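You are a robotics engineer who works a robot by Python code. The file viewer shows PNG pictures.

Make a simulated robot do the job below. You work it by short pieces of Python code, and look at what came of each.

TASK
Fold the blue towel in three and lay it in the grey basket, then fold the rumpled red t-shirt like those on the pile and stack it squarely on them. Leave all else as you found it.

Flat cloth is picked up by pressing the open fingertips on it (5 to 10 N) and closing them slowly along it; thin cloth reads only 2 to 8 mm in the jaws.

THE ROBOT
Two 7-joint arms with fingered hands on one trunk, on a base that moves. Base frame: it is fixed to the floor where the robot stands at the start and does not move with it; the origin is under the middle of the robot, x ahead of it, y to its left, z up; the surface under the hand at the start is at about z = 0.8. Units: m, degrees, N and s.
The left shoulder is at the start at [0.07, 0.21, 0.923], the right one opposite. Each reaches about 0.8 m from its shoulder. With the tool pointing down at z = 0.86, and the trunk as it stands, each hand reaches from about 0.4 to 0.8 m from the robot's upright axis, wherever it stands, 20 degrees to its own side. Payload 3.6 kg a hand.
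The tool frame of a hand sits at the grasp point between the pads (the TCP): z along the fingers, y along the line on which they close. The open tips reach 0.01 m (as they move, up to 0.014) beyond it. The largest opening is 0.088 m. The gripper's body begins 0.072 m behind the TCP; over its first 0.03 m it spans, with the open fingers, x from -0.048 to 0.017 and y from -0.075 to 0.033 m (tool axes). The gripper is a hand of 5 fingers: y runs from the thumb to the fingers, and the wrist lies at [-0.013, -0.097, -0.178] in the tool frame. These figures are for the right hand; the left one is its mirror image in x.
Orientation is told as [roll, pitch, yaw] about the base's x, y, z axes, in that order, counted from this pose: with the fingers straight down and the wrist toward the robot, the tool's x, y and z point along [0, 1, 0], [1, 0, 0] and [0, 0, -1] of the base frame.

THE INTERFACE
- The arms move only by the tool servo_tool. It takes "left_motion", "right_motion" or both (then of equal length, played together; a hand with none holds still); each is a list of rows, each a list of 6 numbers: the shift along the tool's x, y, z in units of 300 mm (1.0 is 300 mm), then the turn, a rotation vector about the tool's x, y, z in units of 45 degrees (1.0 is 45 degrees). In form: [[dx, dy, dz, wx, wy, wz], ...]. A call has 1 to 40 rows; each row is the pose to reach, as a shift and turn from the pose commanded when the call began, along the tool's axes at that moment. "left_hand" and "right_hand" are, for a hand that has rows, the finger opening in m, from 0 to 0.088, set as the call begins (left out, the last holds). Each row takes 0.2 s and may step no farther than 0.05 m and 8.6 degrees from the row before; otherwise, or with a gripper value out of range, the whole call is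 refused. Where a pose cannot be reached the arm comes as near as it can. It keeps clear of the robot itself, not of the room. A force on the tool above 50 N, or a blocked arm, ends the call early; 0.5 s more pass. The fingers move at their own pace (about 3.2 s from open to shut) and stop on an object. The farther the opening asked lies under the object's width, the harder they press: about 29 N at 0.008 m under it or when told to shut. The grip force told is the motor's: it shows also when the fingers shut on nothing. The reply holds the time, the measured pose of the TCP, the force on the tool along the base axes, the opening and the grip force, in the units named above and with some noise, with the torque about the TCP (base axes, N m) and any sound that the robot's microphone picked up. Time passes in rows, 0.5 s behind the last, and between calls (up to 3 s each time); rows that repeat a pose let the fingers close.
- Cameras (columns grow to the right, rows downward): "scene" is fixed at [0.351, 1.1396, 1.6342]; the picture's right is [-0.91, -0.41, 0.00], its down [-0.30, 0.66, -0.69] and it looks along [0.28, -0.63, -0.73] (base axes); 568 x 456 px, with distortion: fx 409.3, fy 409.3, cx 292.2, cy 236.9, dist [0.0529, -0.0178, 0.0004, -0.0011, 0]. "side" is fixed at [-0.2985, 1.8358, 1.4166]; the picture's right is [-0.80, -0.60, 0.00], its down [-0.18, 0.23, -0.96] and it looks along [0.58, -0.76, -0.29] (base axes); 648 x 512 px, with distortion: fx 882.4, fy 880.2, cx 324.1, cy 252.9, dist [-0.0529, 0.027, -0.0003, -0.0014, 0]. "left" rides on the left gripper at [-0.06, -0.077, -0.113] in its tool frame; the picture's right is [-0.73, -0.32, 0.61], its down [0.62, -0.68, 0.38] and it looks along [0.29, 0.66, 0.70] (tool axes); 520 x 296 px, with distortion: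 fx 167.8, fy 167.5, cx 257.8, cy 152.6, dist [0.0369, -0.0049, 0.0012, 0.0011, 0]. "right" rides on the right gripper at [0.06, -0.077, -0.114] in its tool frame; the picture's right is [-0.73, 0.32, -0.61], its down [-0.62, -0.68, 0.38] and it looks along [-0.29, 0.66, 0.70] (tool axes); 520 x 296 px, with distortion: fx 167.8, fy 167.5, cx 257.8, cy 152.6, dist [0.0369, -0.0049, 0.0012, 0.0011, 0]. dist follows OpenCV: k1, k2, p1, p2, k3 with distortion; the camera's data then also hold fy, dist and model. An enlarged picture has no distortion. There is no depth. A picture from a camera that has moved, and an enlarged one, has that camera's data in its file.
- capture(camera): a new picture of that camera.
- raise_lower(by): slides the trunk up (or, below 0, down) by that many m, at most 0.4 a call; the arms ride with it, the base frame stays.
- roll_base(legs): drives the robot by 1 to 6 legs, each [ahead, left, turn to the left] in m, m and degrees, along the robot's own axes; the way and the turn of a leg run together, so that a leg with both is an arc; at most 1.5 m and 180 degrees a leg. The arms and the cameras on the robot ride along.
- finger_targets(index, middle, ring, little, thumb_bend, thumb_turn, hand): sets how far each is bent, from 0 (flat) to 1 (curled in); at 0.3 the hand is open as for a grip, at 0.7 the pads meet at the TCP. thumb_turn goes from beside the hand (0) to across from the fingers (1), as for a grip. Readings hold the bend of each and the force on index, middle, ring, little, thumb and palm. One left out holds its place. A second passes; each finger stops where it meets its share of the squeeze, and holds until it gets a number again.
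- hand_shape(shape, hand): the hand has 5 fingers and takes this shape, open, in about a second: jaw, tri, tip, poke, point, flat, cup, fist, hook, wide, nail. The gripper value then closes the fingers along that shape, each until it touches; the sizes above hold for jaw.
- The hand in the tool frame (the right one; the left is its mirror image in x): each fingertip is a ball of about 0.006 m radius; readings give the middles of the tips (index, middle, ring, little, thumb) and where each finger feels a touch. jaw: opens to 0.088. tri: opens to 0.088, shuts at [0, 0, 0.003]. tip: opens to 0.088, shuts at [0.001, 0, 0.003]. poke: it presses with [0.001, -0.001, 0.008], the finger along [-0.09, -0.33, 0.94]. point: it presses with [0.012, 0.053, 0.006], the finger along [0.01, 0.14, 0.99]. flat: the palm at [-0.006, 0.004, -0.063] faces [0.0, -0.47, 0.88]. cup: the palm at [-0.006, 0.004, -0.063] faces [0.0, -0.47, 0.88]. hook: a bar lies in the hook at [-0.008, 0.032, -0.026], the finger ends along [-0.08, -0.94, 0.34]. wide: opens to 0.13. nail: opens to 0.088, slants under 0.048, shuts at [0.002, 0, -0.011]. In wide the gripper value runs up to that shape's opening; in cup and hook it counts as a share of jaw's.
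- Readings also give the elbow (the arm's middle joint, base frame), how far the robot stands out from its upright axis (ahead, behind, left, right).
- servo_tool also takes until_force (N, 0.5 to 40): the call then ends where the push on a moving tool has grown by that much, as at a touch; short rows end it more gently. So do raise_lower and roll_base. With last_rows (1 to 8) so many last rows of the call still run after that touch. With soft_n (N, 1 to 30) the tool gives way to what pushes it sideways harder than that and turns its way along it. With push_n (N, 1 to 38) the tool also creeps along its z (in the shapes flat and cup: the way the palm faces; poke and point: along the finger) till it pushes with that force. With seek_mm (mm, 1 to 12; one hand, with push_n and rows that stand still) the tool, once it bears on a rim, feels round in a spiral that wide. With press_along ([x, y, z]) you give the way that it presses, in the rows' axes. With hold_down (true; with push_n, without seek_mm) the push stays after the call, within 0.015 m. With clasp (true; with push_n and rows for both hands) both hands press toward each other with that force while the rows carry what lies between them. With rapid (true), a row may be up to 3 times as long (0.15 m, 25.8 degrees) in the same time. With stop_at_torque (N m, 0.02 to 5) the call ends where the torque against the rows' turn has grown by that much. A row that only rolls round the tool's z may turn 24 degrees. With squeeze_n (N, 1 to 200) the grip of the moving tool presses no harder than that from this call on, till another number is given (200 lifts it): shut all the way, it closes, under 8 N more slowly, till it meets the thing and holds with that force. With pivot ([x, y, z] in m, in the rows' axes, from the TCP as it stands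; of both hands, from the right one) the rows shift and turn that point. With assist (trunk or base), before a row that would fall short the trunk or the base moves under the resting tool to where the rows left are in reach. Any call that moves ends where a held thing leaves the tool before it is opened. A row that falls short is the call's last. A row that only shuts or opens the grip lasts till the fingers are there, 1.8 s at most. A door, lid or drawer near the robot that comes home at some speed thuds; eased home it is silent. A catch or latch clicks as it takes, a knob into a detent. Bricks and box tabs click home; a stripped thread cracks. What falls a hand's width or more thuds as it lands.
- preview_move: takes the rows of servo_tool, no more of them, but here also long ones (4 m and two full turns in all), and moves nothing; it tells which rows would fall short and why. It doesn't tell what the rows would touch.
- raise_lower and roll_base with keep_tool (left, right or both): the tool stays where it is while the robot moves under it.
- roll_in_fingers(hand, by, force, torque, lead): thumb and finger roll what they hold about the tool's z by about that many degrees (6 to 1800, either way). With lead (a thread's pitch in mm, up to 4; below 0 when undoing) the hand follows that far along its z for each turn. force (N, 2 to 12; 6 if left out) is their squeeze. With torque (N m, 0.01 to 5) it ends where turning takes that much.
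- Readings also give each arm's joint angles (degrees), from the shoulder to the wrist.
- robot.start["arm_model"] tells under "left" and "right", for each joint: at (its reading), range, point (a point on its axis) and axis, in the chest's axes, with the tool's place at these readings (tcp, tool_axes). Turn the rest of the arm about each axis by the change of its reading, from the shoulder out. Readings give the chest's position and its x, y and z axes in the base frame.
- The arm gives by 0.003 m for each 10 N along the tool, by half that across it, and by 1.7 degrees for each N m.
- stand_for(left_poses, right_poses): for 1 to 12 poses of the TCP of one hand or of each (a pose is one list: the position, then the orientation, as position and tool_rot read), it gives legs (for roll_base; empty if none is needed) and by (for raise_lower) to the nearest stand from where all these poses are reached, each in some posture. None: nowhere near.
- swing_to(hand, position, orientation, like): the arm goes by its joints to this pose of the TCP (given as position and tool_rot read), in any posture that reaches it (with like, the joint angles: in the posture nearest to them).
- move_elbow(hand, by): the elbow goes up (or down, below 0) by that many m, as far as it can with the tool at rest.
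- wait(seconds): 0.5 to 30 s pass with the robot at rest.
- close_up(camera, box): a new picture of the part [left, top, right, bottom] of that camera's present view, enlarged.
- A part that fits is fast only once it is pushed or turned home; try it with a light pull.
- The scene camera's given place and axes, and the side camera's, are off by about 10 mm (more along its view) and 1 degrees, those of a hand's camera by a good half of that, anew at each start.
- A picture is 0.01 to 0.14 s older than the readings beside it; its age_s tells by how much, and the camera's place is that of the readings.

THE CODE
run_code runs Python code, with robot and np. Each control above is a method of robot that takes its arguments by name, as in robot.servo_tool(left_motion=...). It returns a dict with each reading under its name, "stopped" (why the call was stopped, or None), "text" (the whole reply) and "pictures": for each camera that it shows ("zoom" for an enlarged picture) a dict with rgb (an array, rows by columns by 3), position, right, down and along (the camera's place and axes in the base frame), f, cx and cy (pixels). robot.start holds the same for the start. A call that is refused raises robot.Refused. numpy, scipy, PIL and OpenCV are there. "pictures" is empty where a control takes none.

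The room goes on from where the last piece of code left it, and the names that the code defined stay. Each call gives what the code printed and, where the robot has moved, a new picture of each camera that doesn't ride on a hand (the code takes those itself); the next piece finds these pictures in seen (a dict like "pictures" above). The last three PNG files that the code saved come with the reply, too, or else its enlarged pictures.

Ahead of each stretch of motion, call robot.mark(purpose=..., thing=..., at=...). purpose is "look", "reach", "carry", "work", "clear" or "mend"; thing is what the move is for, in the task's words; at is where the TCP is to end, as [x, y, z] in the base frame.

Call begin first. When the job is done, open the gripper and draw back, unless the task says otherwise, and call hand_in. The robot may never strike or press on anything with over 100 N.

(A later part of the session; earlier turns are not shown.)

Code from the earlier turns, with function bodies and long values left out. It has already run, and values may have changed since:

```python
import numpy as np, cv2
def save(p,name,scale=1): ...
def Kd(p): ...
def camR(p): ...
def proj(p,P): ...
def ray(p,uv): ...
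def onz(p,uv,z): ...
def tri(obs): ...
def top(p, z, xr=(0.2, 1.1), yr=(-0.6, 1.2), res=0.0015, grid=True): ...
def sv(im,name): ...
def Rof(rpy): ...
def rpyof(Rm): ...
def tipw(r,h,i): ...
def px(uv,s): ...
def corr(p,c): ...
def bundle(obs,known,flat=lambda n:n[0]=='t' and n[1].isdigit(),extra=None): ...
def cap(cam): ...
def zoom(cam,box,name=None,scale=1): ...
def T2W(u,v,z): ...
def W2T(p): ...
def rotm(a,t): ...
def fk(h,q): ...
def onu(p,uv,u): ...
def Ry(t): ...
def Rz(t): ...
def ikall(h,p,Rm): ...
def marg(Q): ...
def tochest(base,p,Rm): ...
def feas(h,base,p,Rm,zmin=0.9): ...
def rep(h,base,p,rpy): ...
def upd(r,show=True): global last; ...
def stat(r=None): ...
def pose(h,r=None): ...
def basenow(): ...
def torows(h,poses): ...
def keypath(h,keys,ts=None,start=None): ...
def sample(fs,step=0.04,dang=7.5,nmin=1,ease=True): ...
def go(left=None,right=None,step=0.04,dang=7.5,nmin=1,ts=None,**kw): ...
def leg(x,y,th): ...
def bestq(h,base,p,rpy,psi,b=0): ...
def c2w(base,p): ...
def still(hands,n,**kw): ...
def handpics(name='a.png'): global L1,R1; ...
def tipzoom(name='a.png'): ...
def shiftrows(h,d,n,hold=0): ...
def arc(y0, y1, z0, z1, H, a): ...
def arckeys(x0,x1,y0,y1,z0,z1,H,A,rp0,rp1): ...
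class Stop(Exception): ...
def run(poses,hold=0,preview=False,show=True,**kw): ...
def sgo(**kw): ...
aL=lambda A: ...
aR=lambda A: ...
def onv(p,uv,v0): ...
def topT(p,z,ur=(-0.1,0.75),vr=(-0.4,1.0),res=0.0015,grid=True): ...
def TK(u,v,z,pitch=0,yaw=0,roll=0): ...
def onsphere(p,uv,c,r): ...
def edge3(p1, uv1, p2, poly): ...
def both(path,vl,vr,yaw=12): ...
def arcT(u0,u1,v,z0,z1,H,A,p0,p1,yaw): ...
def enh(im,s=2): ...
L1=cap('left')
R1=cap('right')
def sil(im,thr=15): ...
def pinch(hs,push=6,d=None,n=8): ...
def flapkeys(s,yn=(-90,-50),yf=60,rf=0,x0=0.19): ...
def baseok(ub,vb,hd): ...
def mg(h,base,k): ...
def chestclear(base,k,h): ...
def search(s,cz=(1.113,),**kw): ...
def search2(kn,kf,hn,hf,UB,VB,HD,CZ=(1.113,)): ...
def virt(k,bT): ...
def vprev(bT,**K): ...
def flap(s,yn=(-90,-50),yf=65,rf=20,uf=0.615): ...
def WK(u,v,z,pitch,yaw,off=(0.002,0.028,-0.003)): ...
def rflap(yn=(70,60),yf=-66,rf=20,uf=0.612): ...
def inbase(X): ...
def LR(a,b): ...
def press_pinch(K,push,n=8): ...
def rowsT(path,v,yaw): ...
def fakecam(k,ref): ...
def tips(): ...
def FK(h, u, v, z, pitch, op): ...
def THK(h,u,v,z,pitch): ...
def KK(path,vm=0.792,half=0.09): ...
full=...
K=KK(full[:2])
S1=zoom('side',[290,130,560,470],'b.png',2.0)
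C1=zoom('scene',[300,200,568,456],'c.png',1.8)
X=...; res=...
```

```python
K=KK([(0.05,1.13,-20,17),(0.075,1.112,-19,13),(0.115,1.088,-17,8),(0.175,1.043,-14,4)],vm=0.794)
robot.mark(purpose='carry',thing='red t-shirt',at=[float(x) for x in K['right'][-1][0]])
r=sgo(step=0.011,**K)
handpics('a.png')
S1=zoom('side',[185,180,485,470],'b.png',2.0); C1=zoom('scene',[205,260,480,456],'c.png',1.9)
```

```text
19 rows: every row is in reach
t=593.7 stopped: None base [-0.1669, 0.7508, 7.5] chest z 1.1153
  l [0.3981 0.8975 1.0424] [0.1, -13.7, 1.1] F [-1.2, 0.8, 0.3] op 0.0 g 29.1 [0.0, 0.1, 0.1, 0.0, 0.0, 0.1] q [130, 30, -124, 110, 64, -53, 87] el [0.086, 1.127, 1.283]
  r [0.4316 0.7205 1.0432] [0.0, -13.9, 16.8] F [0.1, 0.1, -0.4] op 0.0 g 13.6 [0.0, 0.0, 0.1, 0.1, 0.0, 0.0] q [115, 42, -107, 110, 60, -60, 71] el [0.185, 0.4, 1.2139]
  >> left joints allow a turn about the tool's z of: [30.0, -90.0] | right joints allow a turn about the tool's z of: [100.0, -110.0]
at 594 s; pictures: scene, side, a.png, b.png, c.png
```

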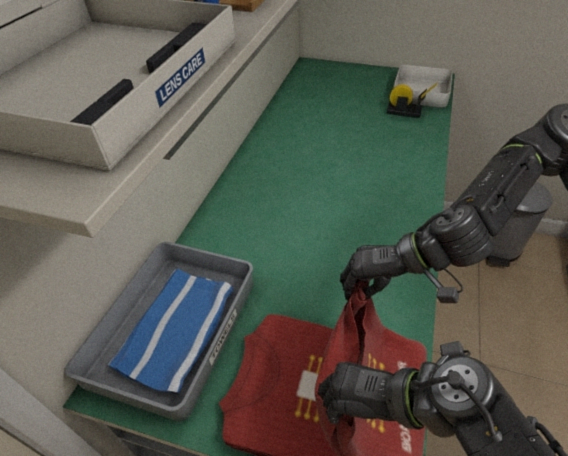

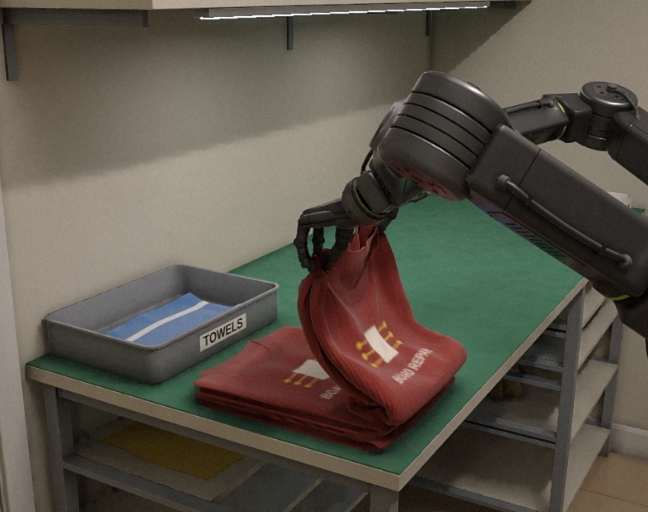

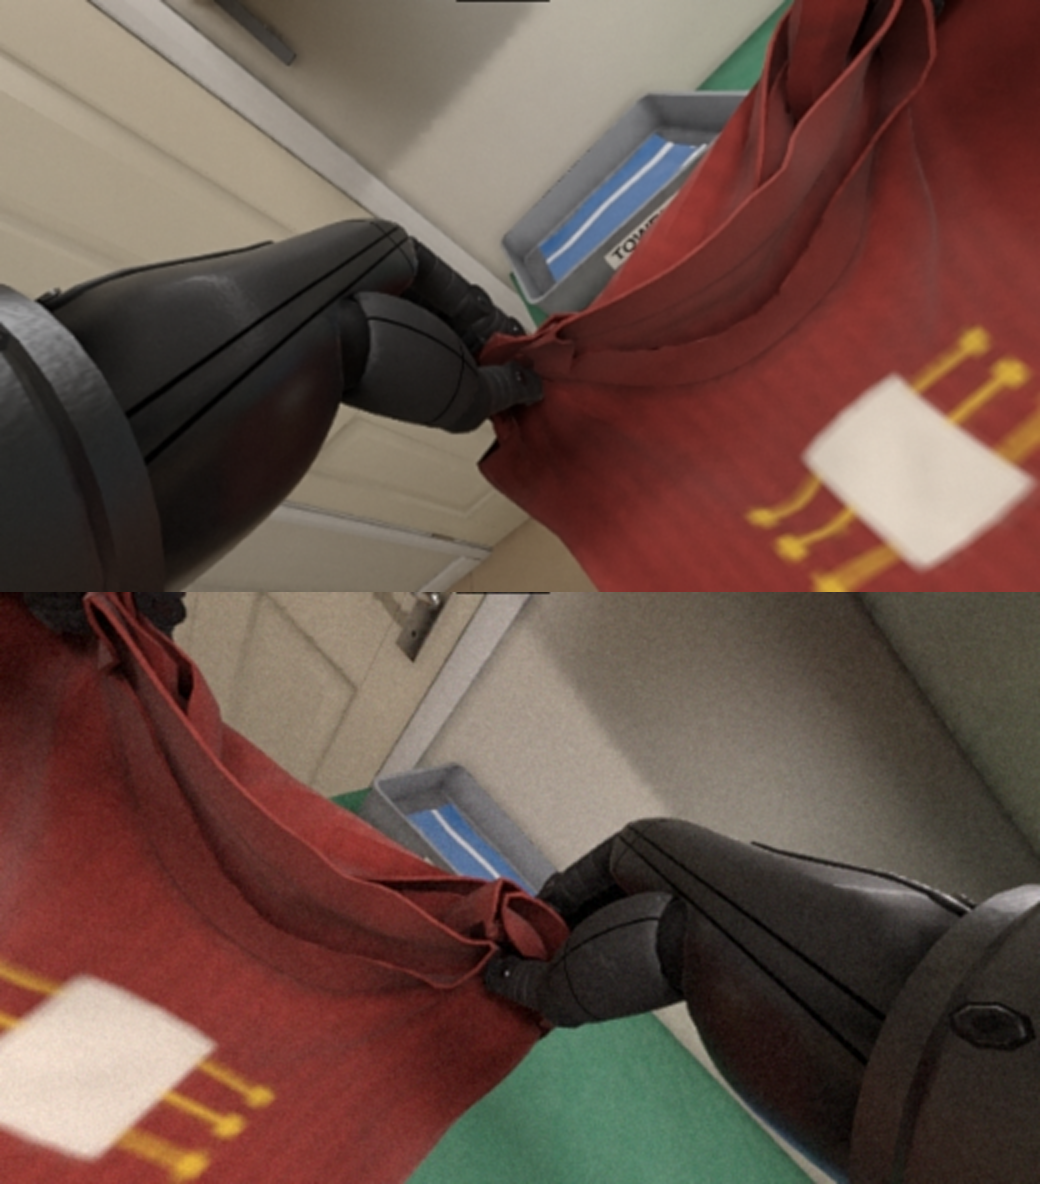

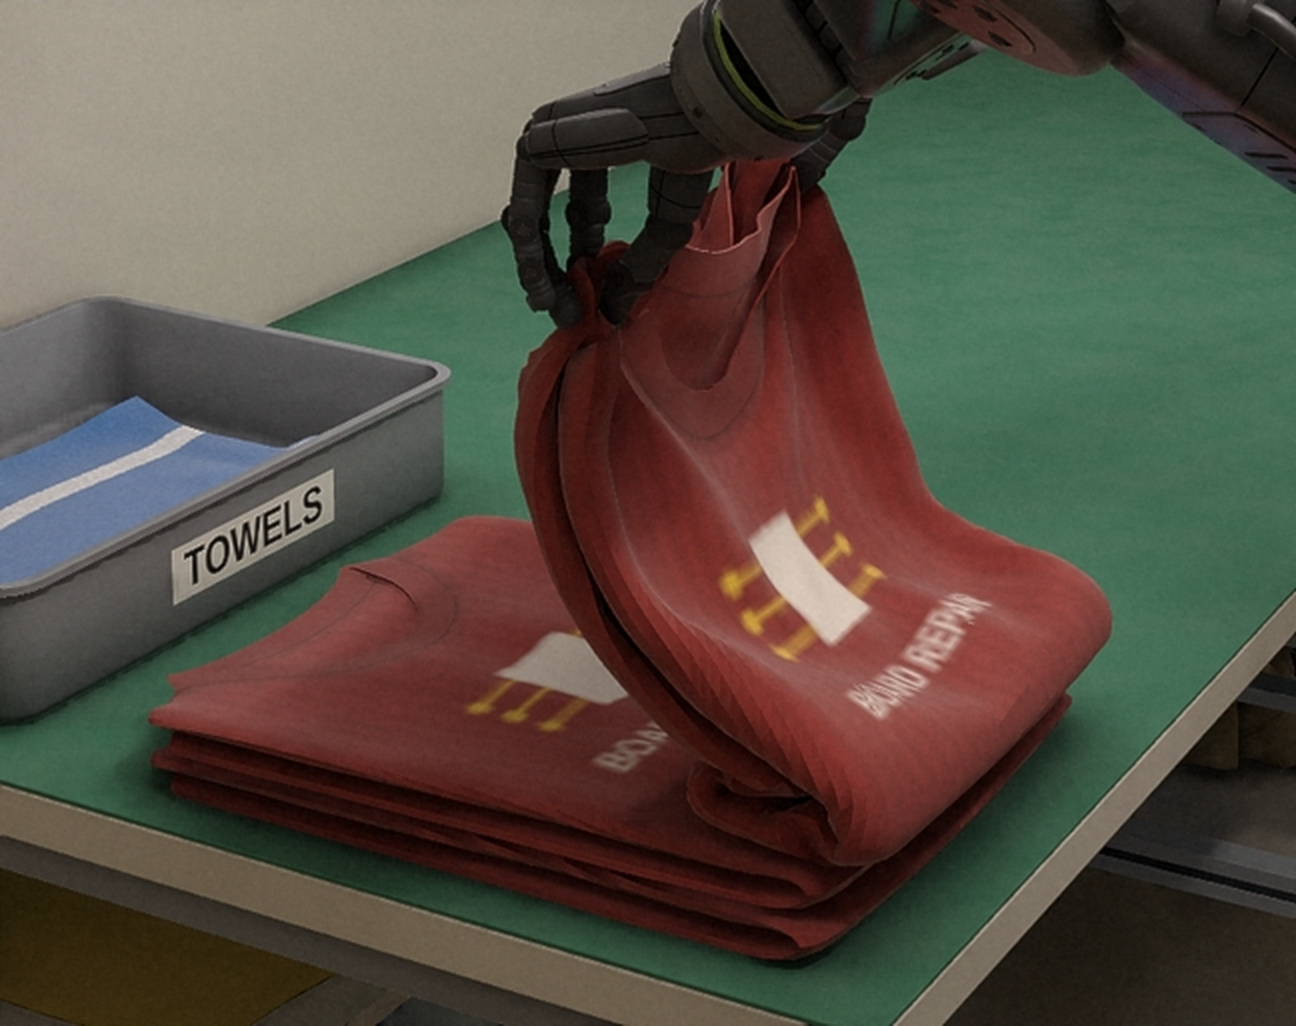

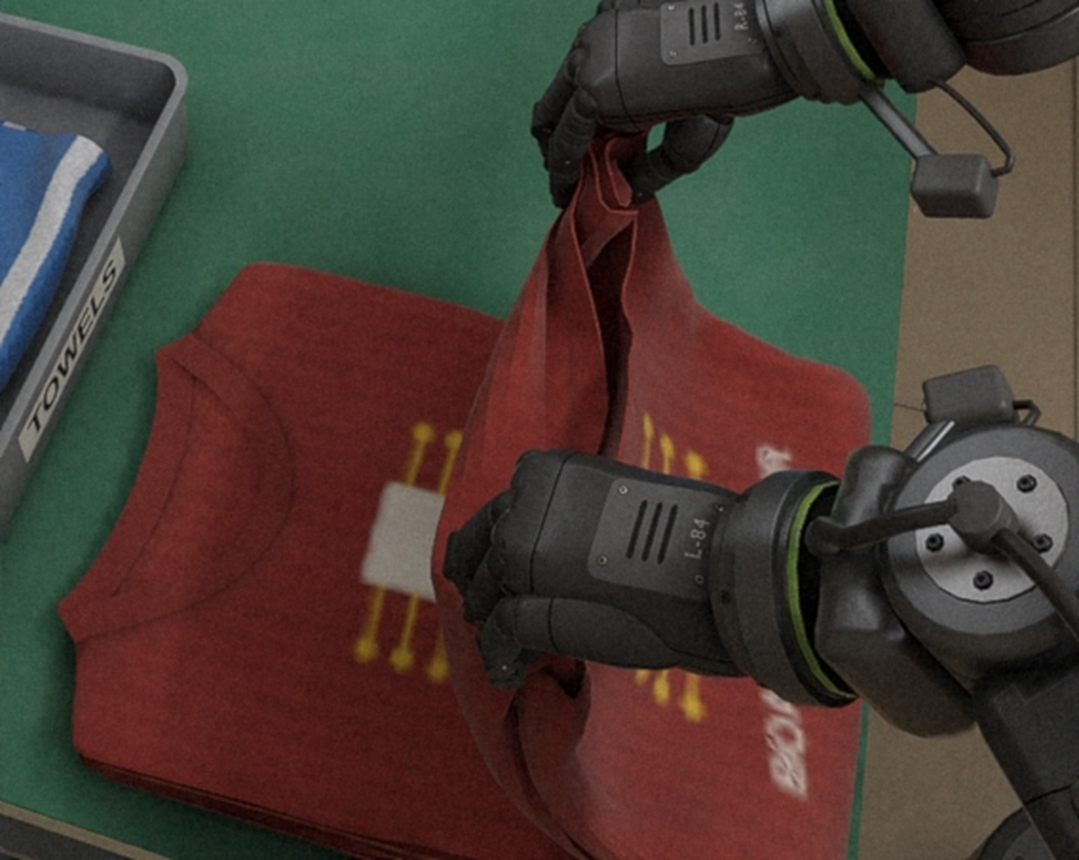

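```python
for nm,px_,v in[('tucked tip',(690,790),0.925),('outer bend L',(835,855),0.925),('outer bend R',(1110,620),0.665)]:
    print(nm,np.round(onv(S1,np.array(px_)/2,v),3))
for nm,s_,c_ in[('L low dot',(786,653),(692,710)),('R low dot',(872,572),(696,464))]:
    X,res=tri([(S1,np.array(s_)/2),(C1,np.array(c_)/1.9)]); print(nm,np.round(W2T(X),3),np.round(res,1).tolist())
r=go(preview=True,step=0.03,**KK([(0.11,1.115,-17,8),(0.05,1.15,-19,14),(0.015,1.145,-18,16),(0.012,1.122,-18,16),(0.06,1.122,-18,14),(0.13,1.105,-16,10)],vm=0.794))
```

```text
tucked tip [[0.099 0.925 0.863]]
outer bend L [[0.036 0.925 0.852]]
outer bend R [[0.024 0.665 0.854]]
L low dot [0.091 0.86  0.897] [[-1.0, 0.3], [0.8, -0.3]]
R low dot [0.106 0.742 0.888] [[0.4, -0.1], [-0.5, 0.2]]
14 rows: every row is in reach
at 594 s; pictures: scene, side
```

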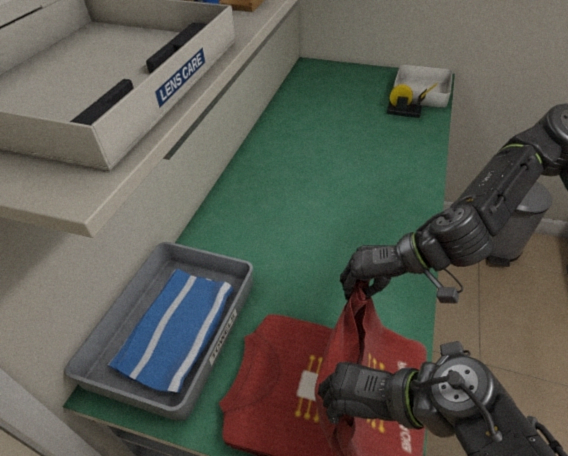

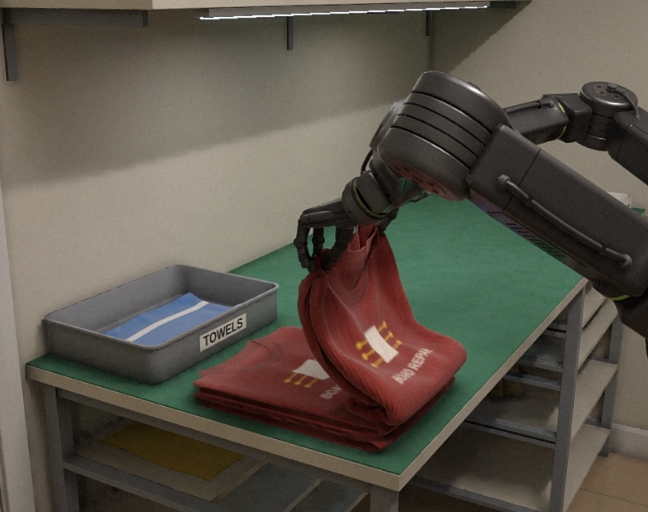

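```python
K=KK([(0.135,1.10,-16,8),(0.085,1.145,-18,12),(0.04,1.155,-18,15),(0.012,1.145,-18,16)],vm=0.794)
robot.mark(purpose='mend',thing='red t-shirt',at=[float(x) for x in K['right'][-1][0]])
r=sgo(step=0.012,**K)
handpics('a.png')
S1=zoom('side',[290,130,560,470],'b.png',2.0); C1=zoom('scene',[205,260,480,456],'c.png',1.9)
```

```text
21 rows: every row is in reach
t=598.5 stopped: None base [-0.1669, 0.7508, 7.5] chest z 1.1154
  l [0.2179 0.8743 1.145 ] [0.3, -18.0, 6.3] F [-0.4, 0.1, 0.2] op 0.0 g 29.3 [0.1, 0.0, 0.0, 0.0, 0.0, 0.0] q [156, 36, -111, 138, 85, -72, 100] el [-0.024, 1.139, 1.354]
  r [0.288  0.7065 1.1445] [0.0, -18.2, 23.0] F [0.2, 0.2, -0.8] op 0.0 g 13.0 [0.0, 0.0, 0.0, 0.0, 0.0, 0.0] q [132, 52, -97, 134, 75, -71, 73] el [0.121, 0.348, 1.2549]
  >> left joints allow a turn about the tool's z of: [150.0, -60.0] | right joints allow a turn about the tool's z of: [110.0, -130.0]
at 599 s; pictures: scene, side, a.png, b.png, c.png
```

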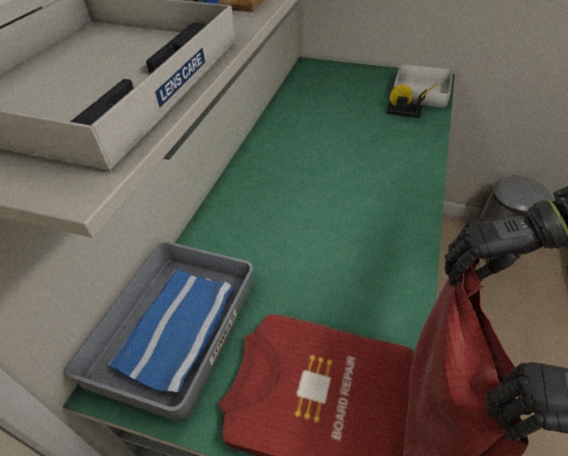

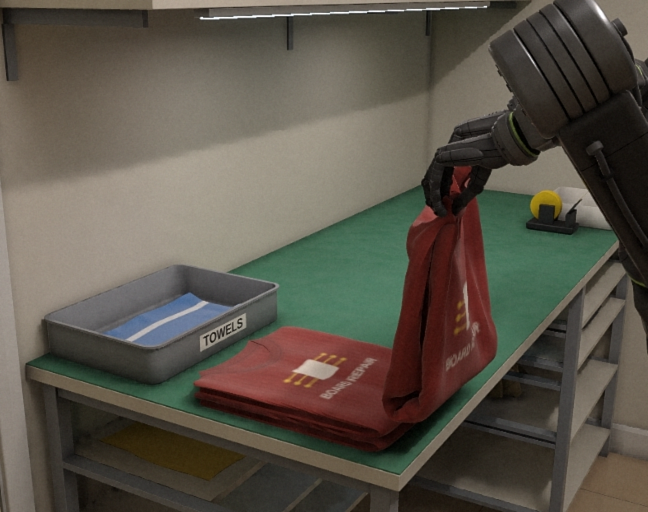

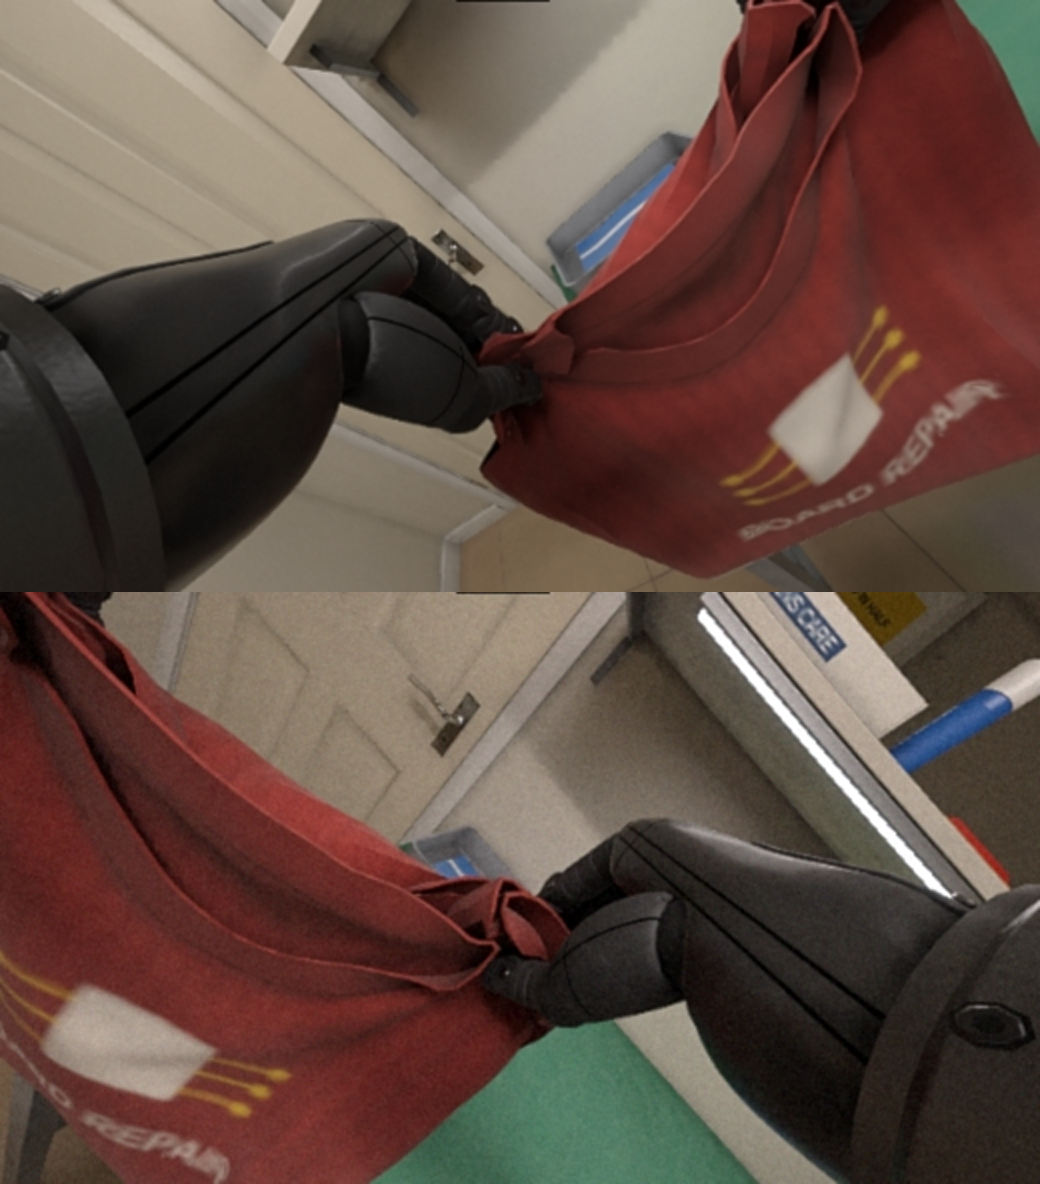

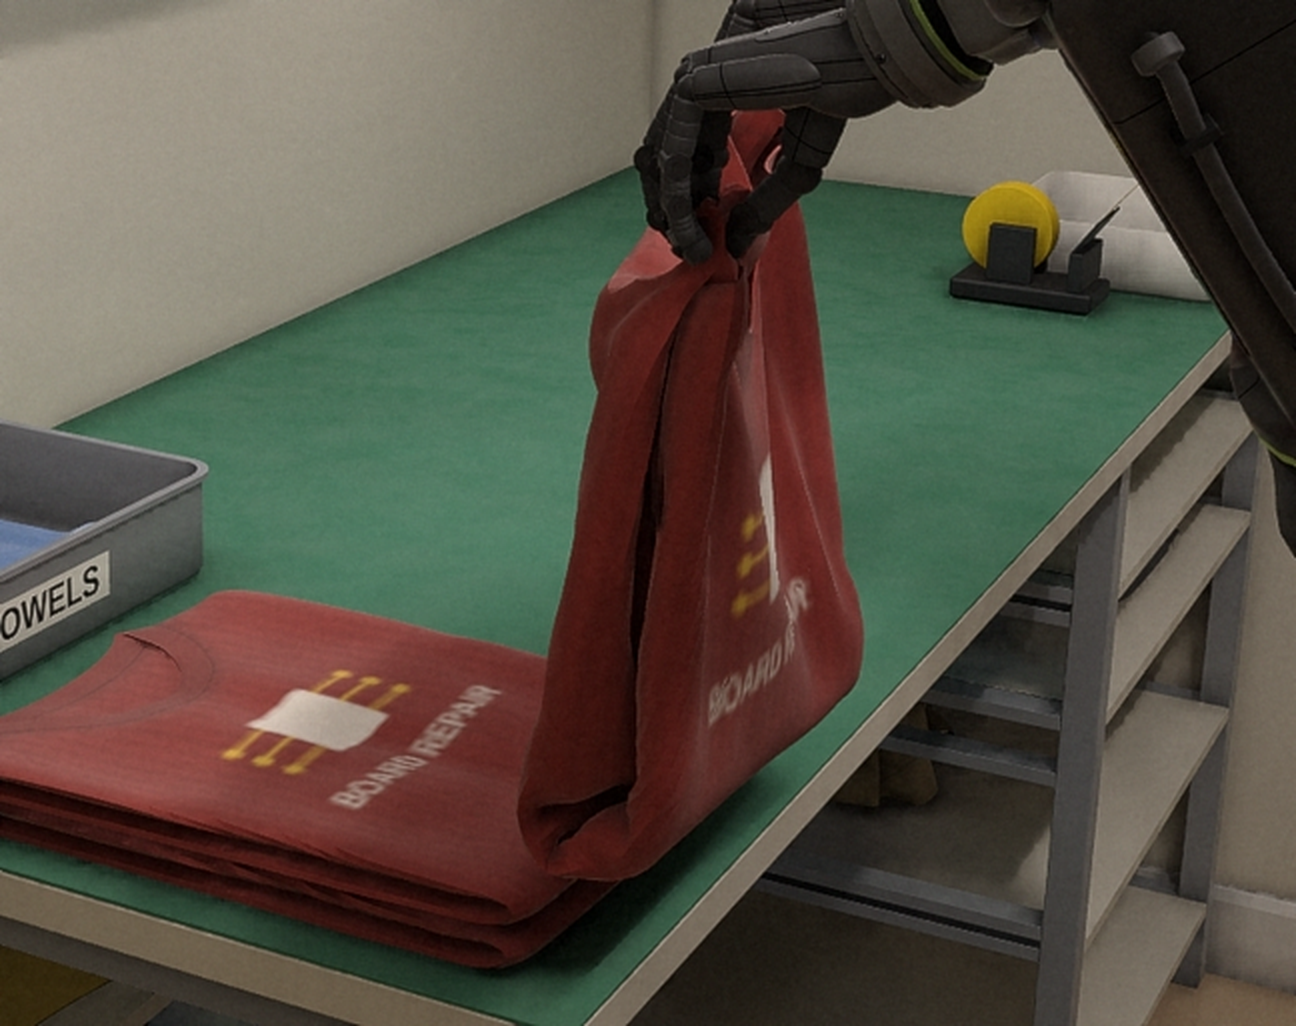

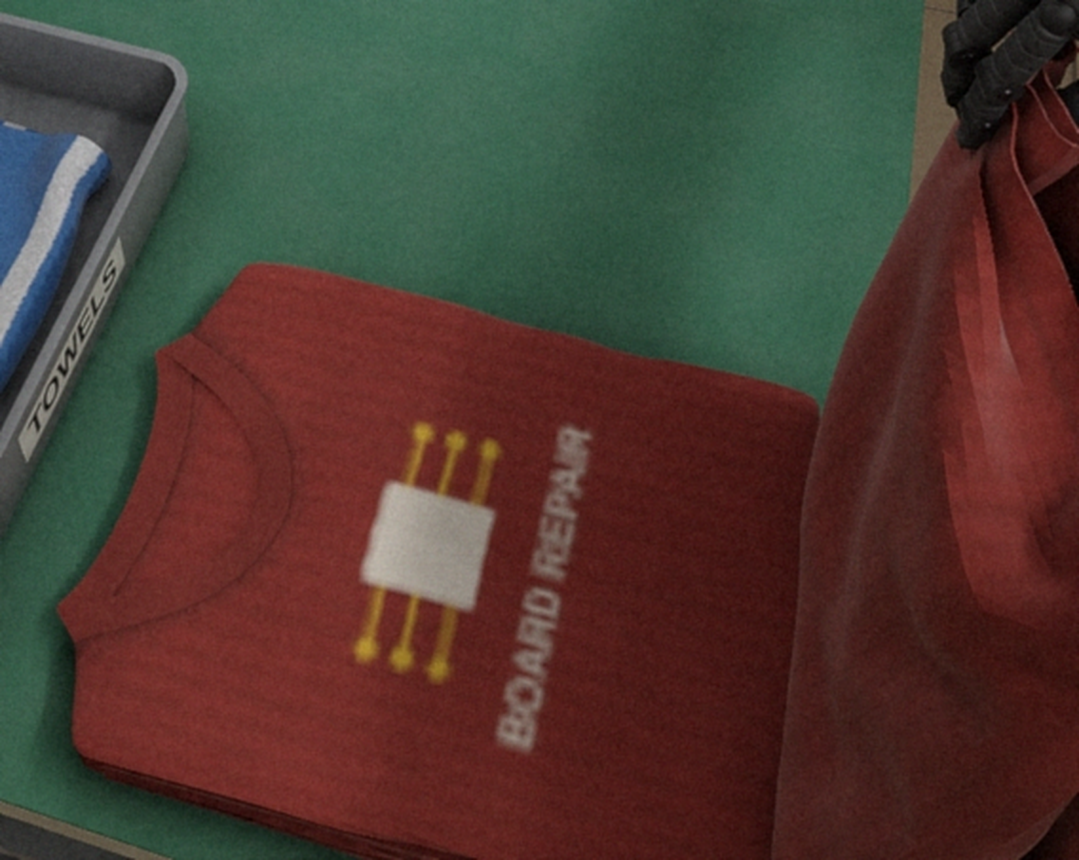

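```python
for nm,px_,v in[('tip',(518,815),0.925),('J bottom',(600,879),0.925),('face',(640,850),0.925),('R bottom',(850,695),0.67),('R face',(863,640),0.66),('mid bottom',(740,780),0.795)]:
    print(nm,np.round(onv(S1,np.array(px_)/2,v),3))
for px_ in[(705,577),(800,541),(900,503),(1000,467)]:
    print('L',px_,[np.round(W2T(onz(L1,np.array(px_)/2,z)),3).tolist() for z in(0.87,0.89)])
path=[(-0.008,1.135,-16,17),(-0.008,1.11,-16,17),(0.04,1.105,-17,14),(0.095,1.092,-17,9),(0.165,1.048,-14,4)]
r=go(preview=True,step=0.02,**KK(path,vm=0.794))
```

```text
tip [[0.045 0.925 0.881]]
J bottom [[0.004 0.925 0.86 ]]
face [[-0.014  0.925  0.879]]
R bottom [[-0.022  0.67   0.857]]
R face [[-0.024  0.66   0.884]]
mid bottom [[-0.01   0.795  0.858]]
L (705, 577) [[[-0.02, 0.932, 0.87]], [[-0.026, 0.926, 0.89]]]
L (800, 541) [[[-0.023, 0.856, 0.87]], [[-0.028, 0.854, 0.89]]]
L (900, 503) [[[-0.024, 0.79, 0.87]], [[-0.03, 0.792, 0.89]]]
L (1000, 467) [[[-0.026, 0.735, 0.87]], [[-0.031, 0.74, 0.89]]]
14 rows: every row is in reach
at 599 s; pictures: scene, side
```

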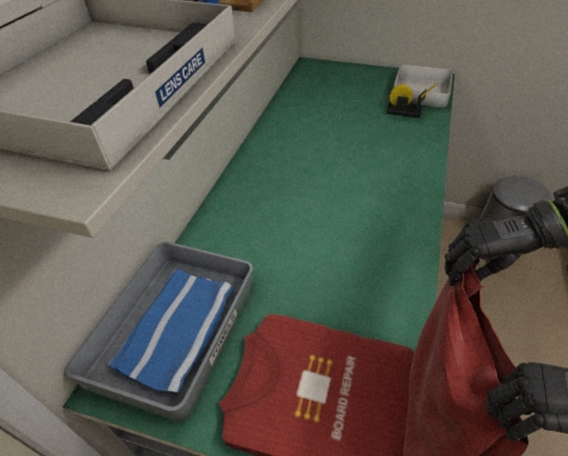

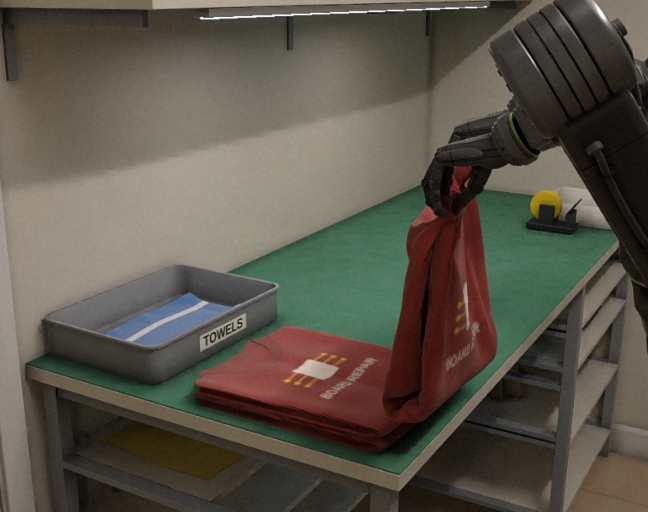

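```python
K=KK([(0.0,1.125,-17,17),(0.003,1.103,-17,17),(0.048,1.099,-17,14),(0.105,1.086,-17,9),(0.175,1.045,-14,4)],vm=0.794)
robot.mark(purpose='carry',thing='red t-shirt',at=[float(x) for x in K['right'][-1][0]])
r=sgo(step=0.013,**K)
handpics('a.png')
S1=zoom('side',[185,180,485,470],'b.png',2.0); C1=zoom('scene',[205,260,480,456],'c.png',1.9)
```

```text
21 rows: every row is in reach
t=603.6 stopped: None base [-0.1669, 0.7508, 7.5] chest z 1.1153
  l [0.3981 0.8966 1.0451] [-0.2, -14.3, 0.7] F [-1.0, 0.6, 0.5] op 0.0 g 29.1 [0.1, 0.0, 0.0, 0.0, 0.0, 0.0] q [132, 29, -126, 111, 64, -51, 89] el [0.083, 1.123, 1.291]
  r [0.431  0.7205 1.0446] [0.2, -13.9, 16.5] F [-0.7, 0.6, -0.8] op 0.0 g 12.8 [0.0, 0.1, 0.0, 0.0, 0.1, 0.0] q [116, 42, -107, 110, 60, -60, 72] el [0.185, 0.4, 1.216]
  >> left joints allow a turn about the tool's z of: [30.0, -90.0] | right joints allow a turn about the tool's z of: [100.0, -110.0]
at 604 s; pictures: scene, side, a.png, b.png, c.png
```

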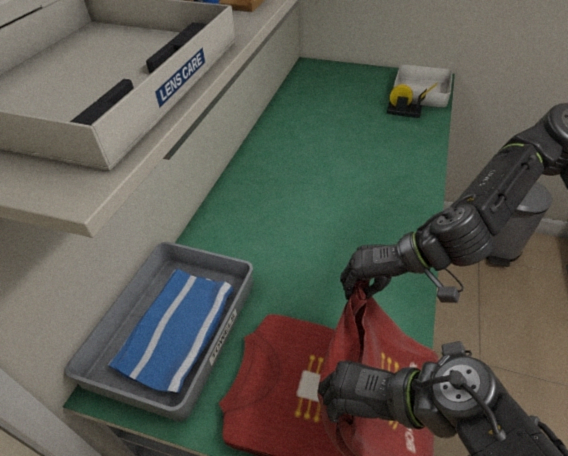

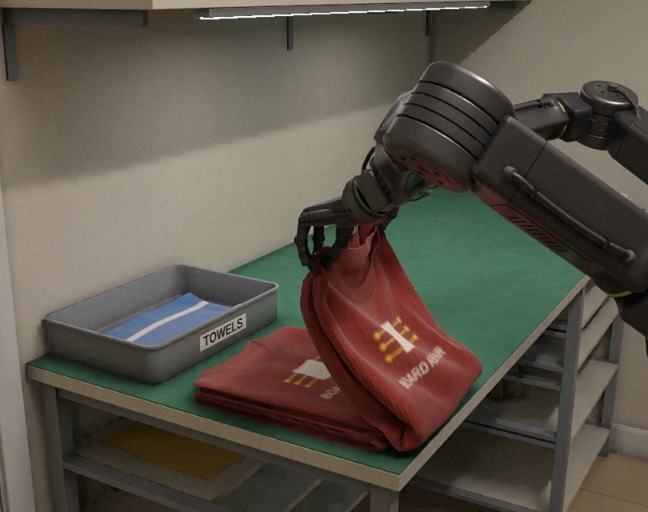

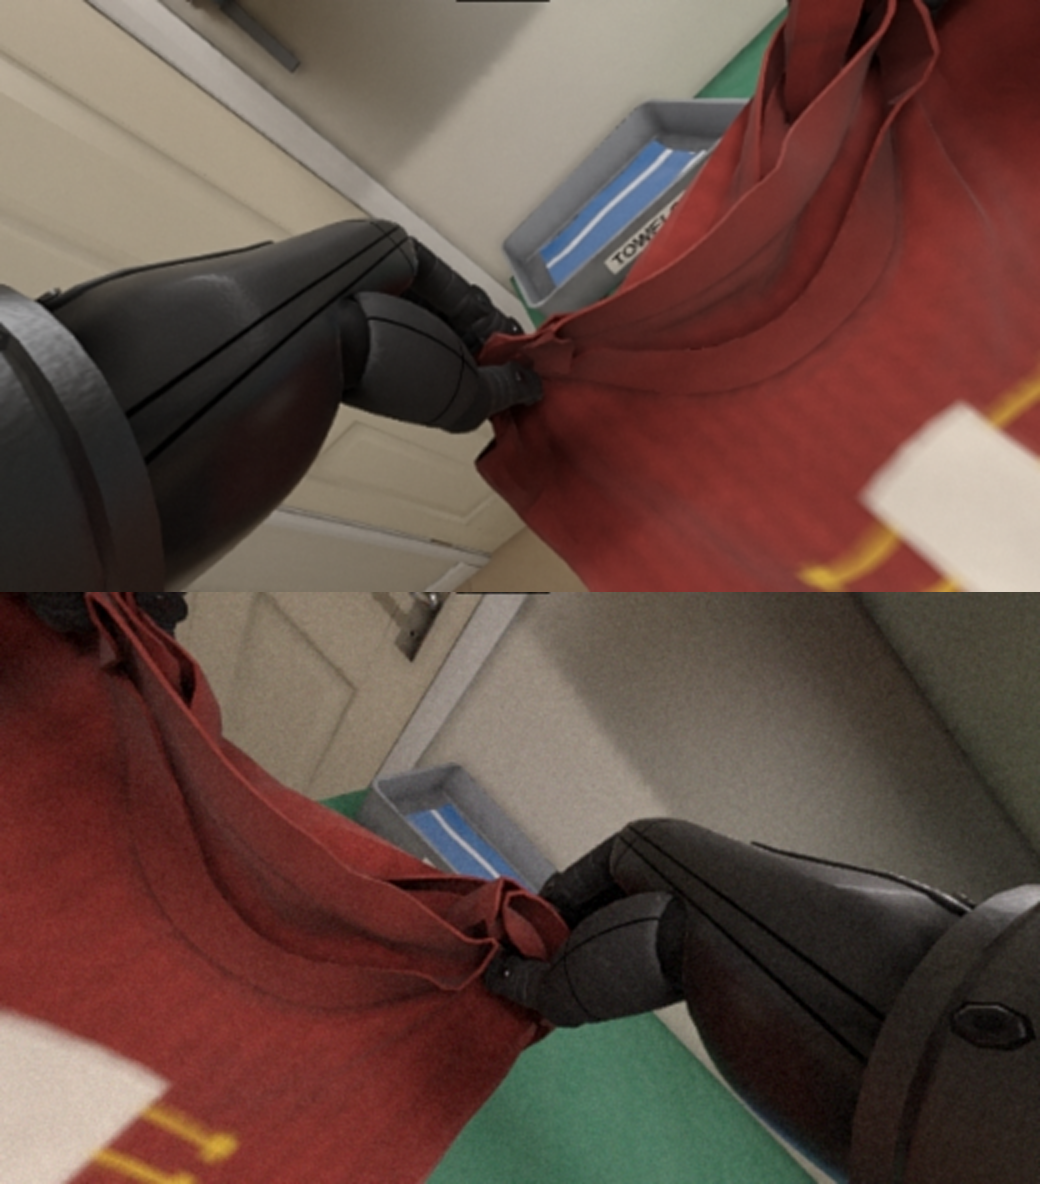

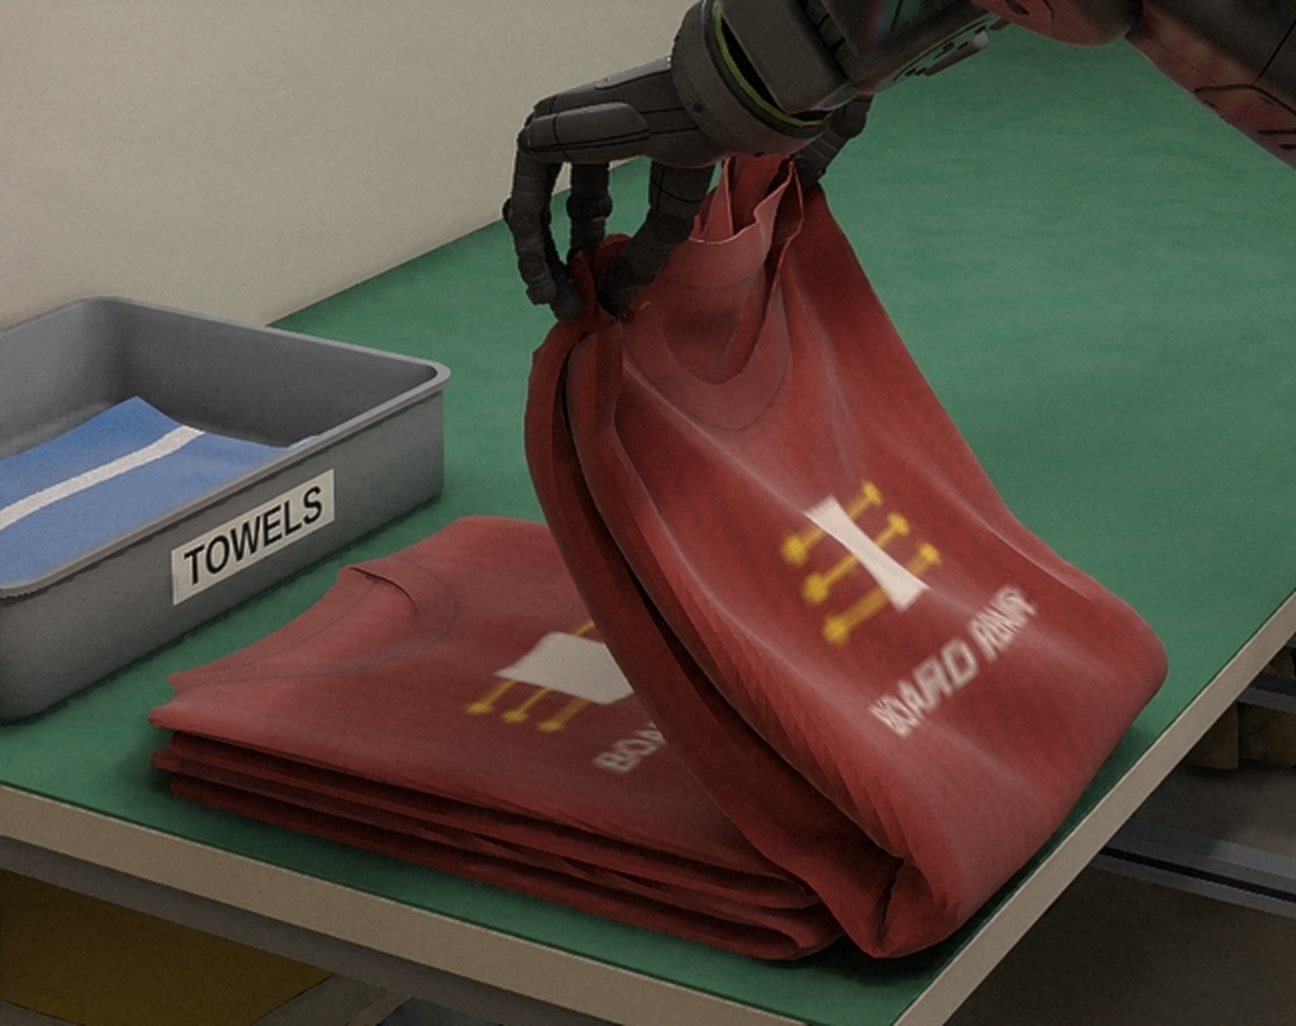

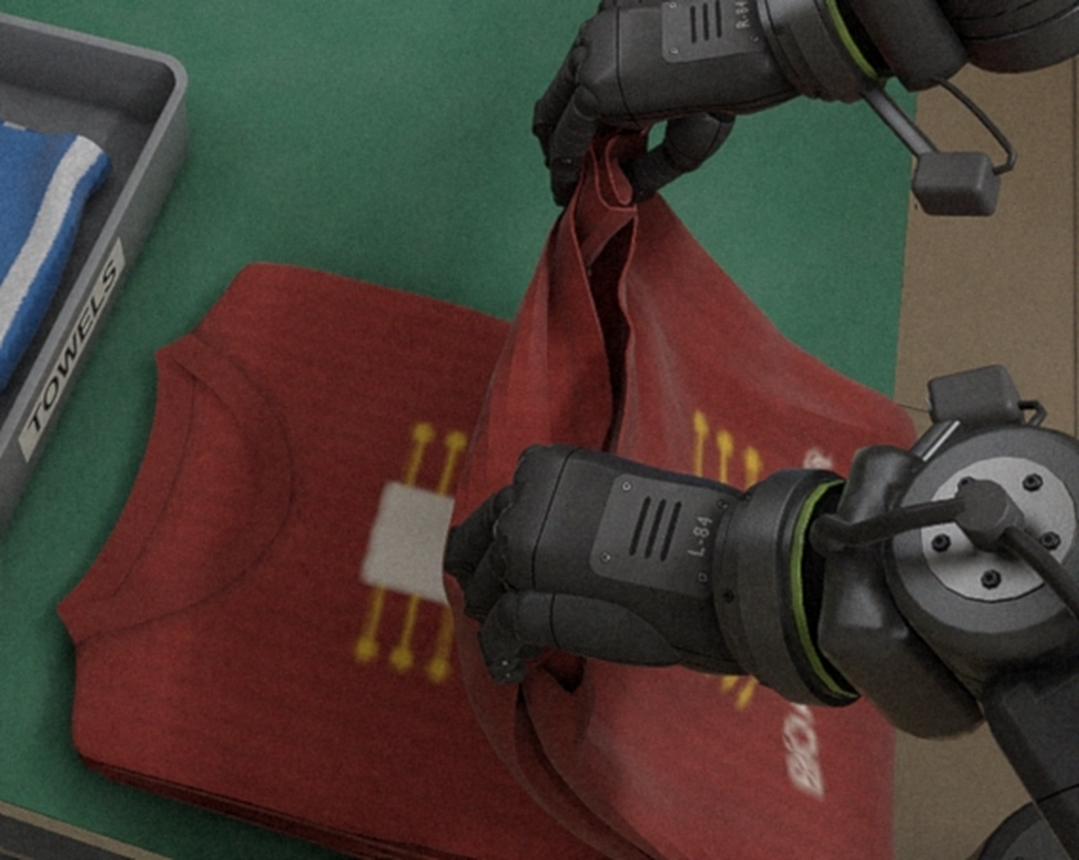

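```python
K=KK([(0.215,1.03,-12,2),(0.255,1.003,-9,0)],vm=0.794)
robot.mark(purpose='carry',thing='red t-shirt',at=[float(x) for x in K['right'][-1][0]])
r=sgo(step=0.01,**K)
S1=zoom('side',[185,200,485,470],'b.png',2.0); C1=zoom('scene',[205,260,480,456],'c.png',1.9)
```

```text
11 rows: every row is in reach
t=606.6 stopped: None base [-0.1669, 0.7508, 7.5] chest z 1.1145
  l [0.4846 0.9077 1.0028] [-0.1, -9.2, -1.0] F [-1.7, 0.7, 0.0] op 0.0 g 28.7 [0.0, 0.1, 0.0, 0.0, 0.1, 0.0] q [118, 23, -123, 85, 74, -44, 67] el [0.133, 1.098, 1.236]
  r [0.5054 0.7294 1.0031] [-0.4, -8.8, 15.0] F [-0.7, 0.1, -0.7] op 0.0 g 13.1 [0.1, 0.0, 0.0, 0.0, 0.0, 0.0] q [109, 32, -108, 88, 67, -54, 60] el [0.215, 0.45, 1.195]
  >> left joints allow a turn about the tool's z of: [90.0, -80.0] | right joints allow a turn about the tool's z of: [80.0, -90.0]
at 607 s; pictures: scene, side, b.png, c.png
```

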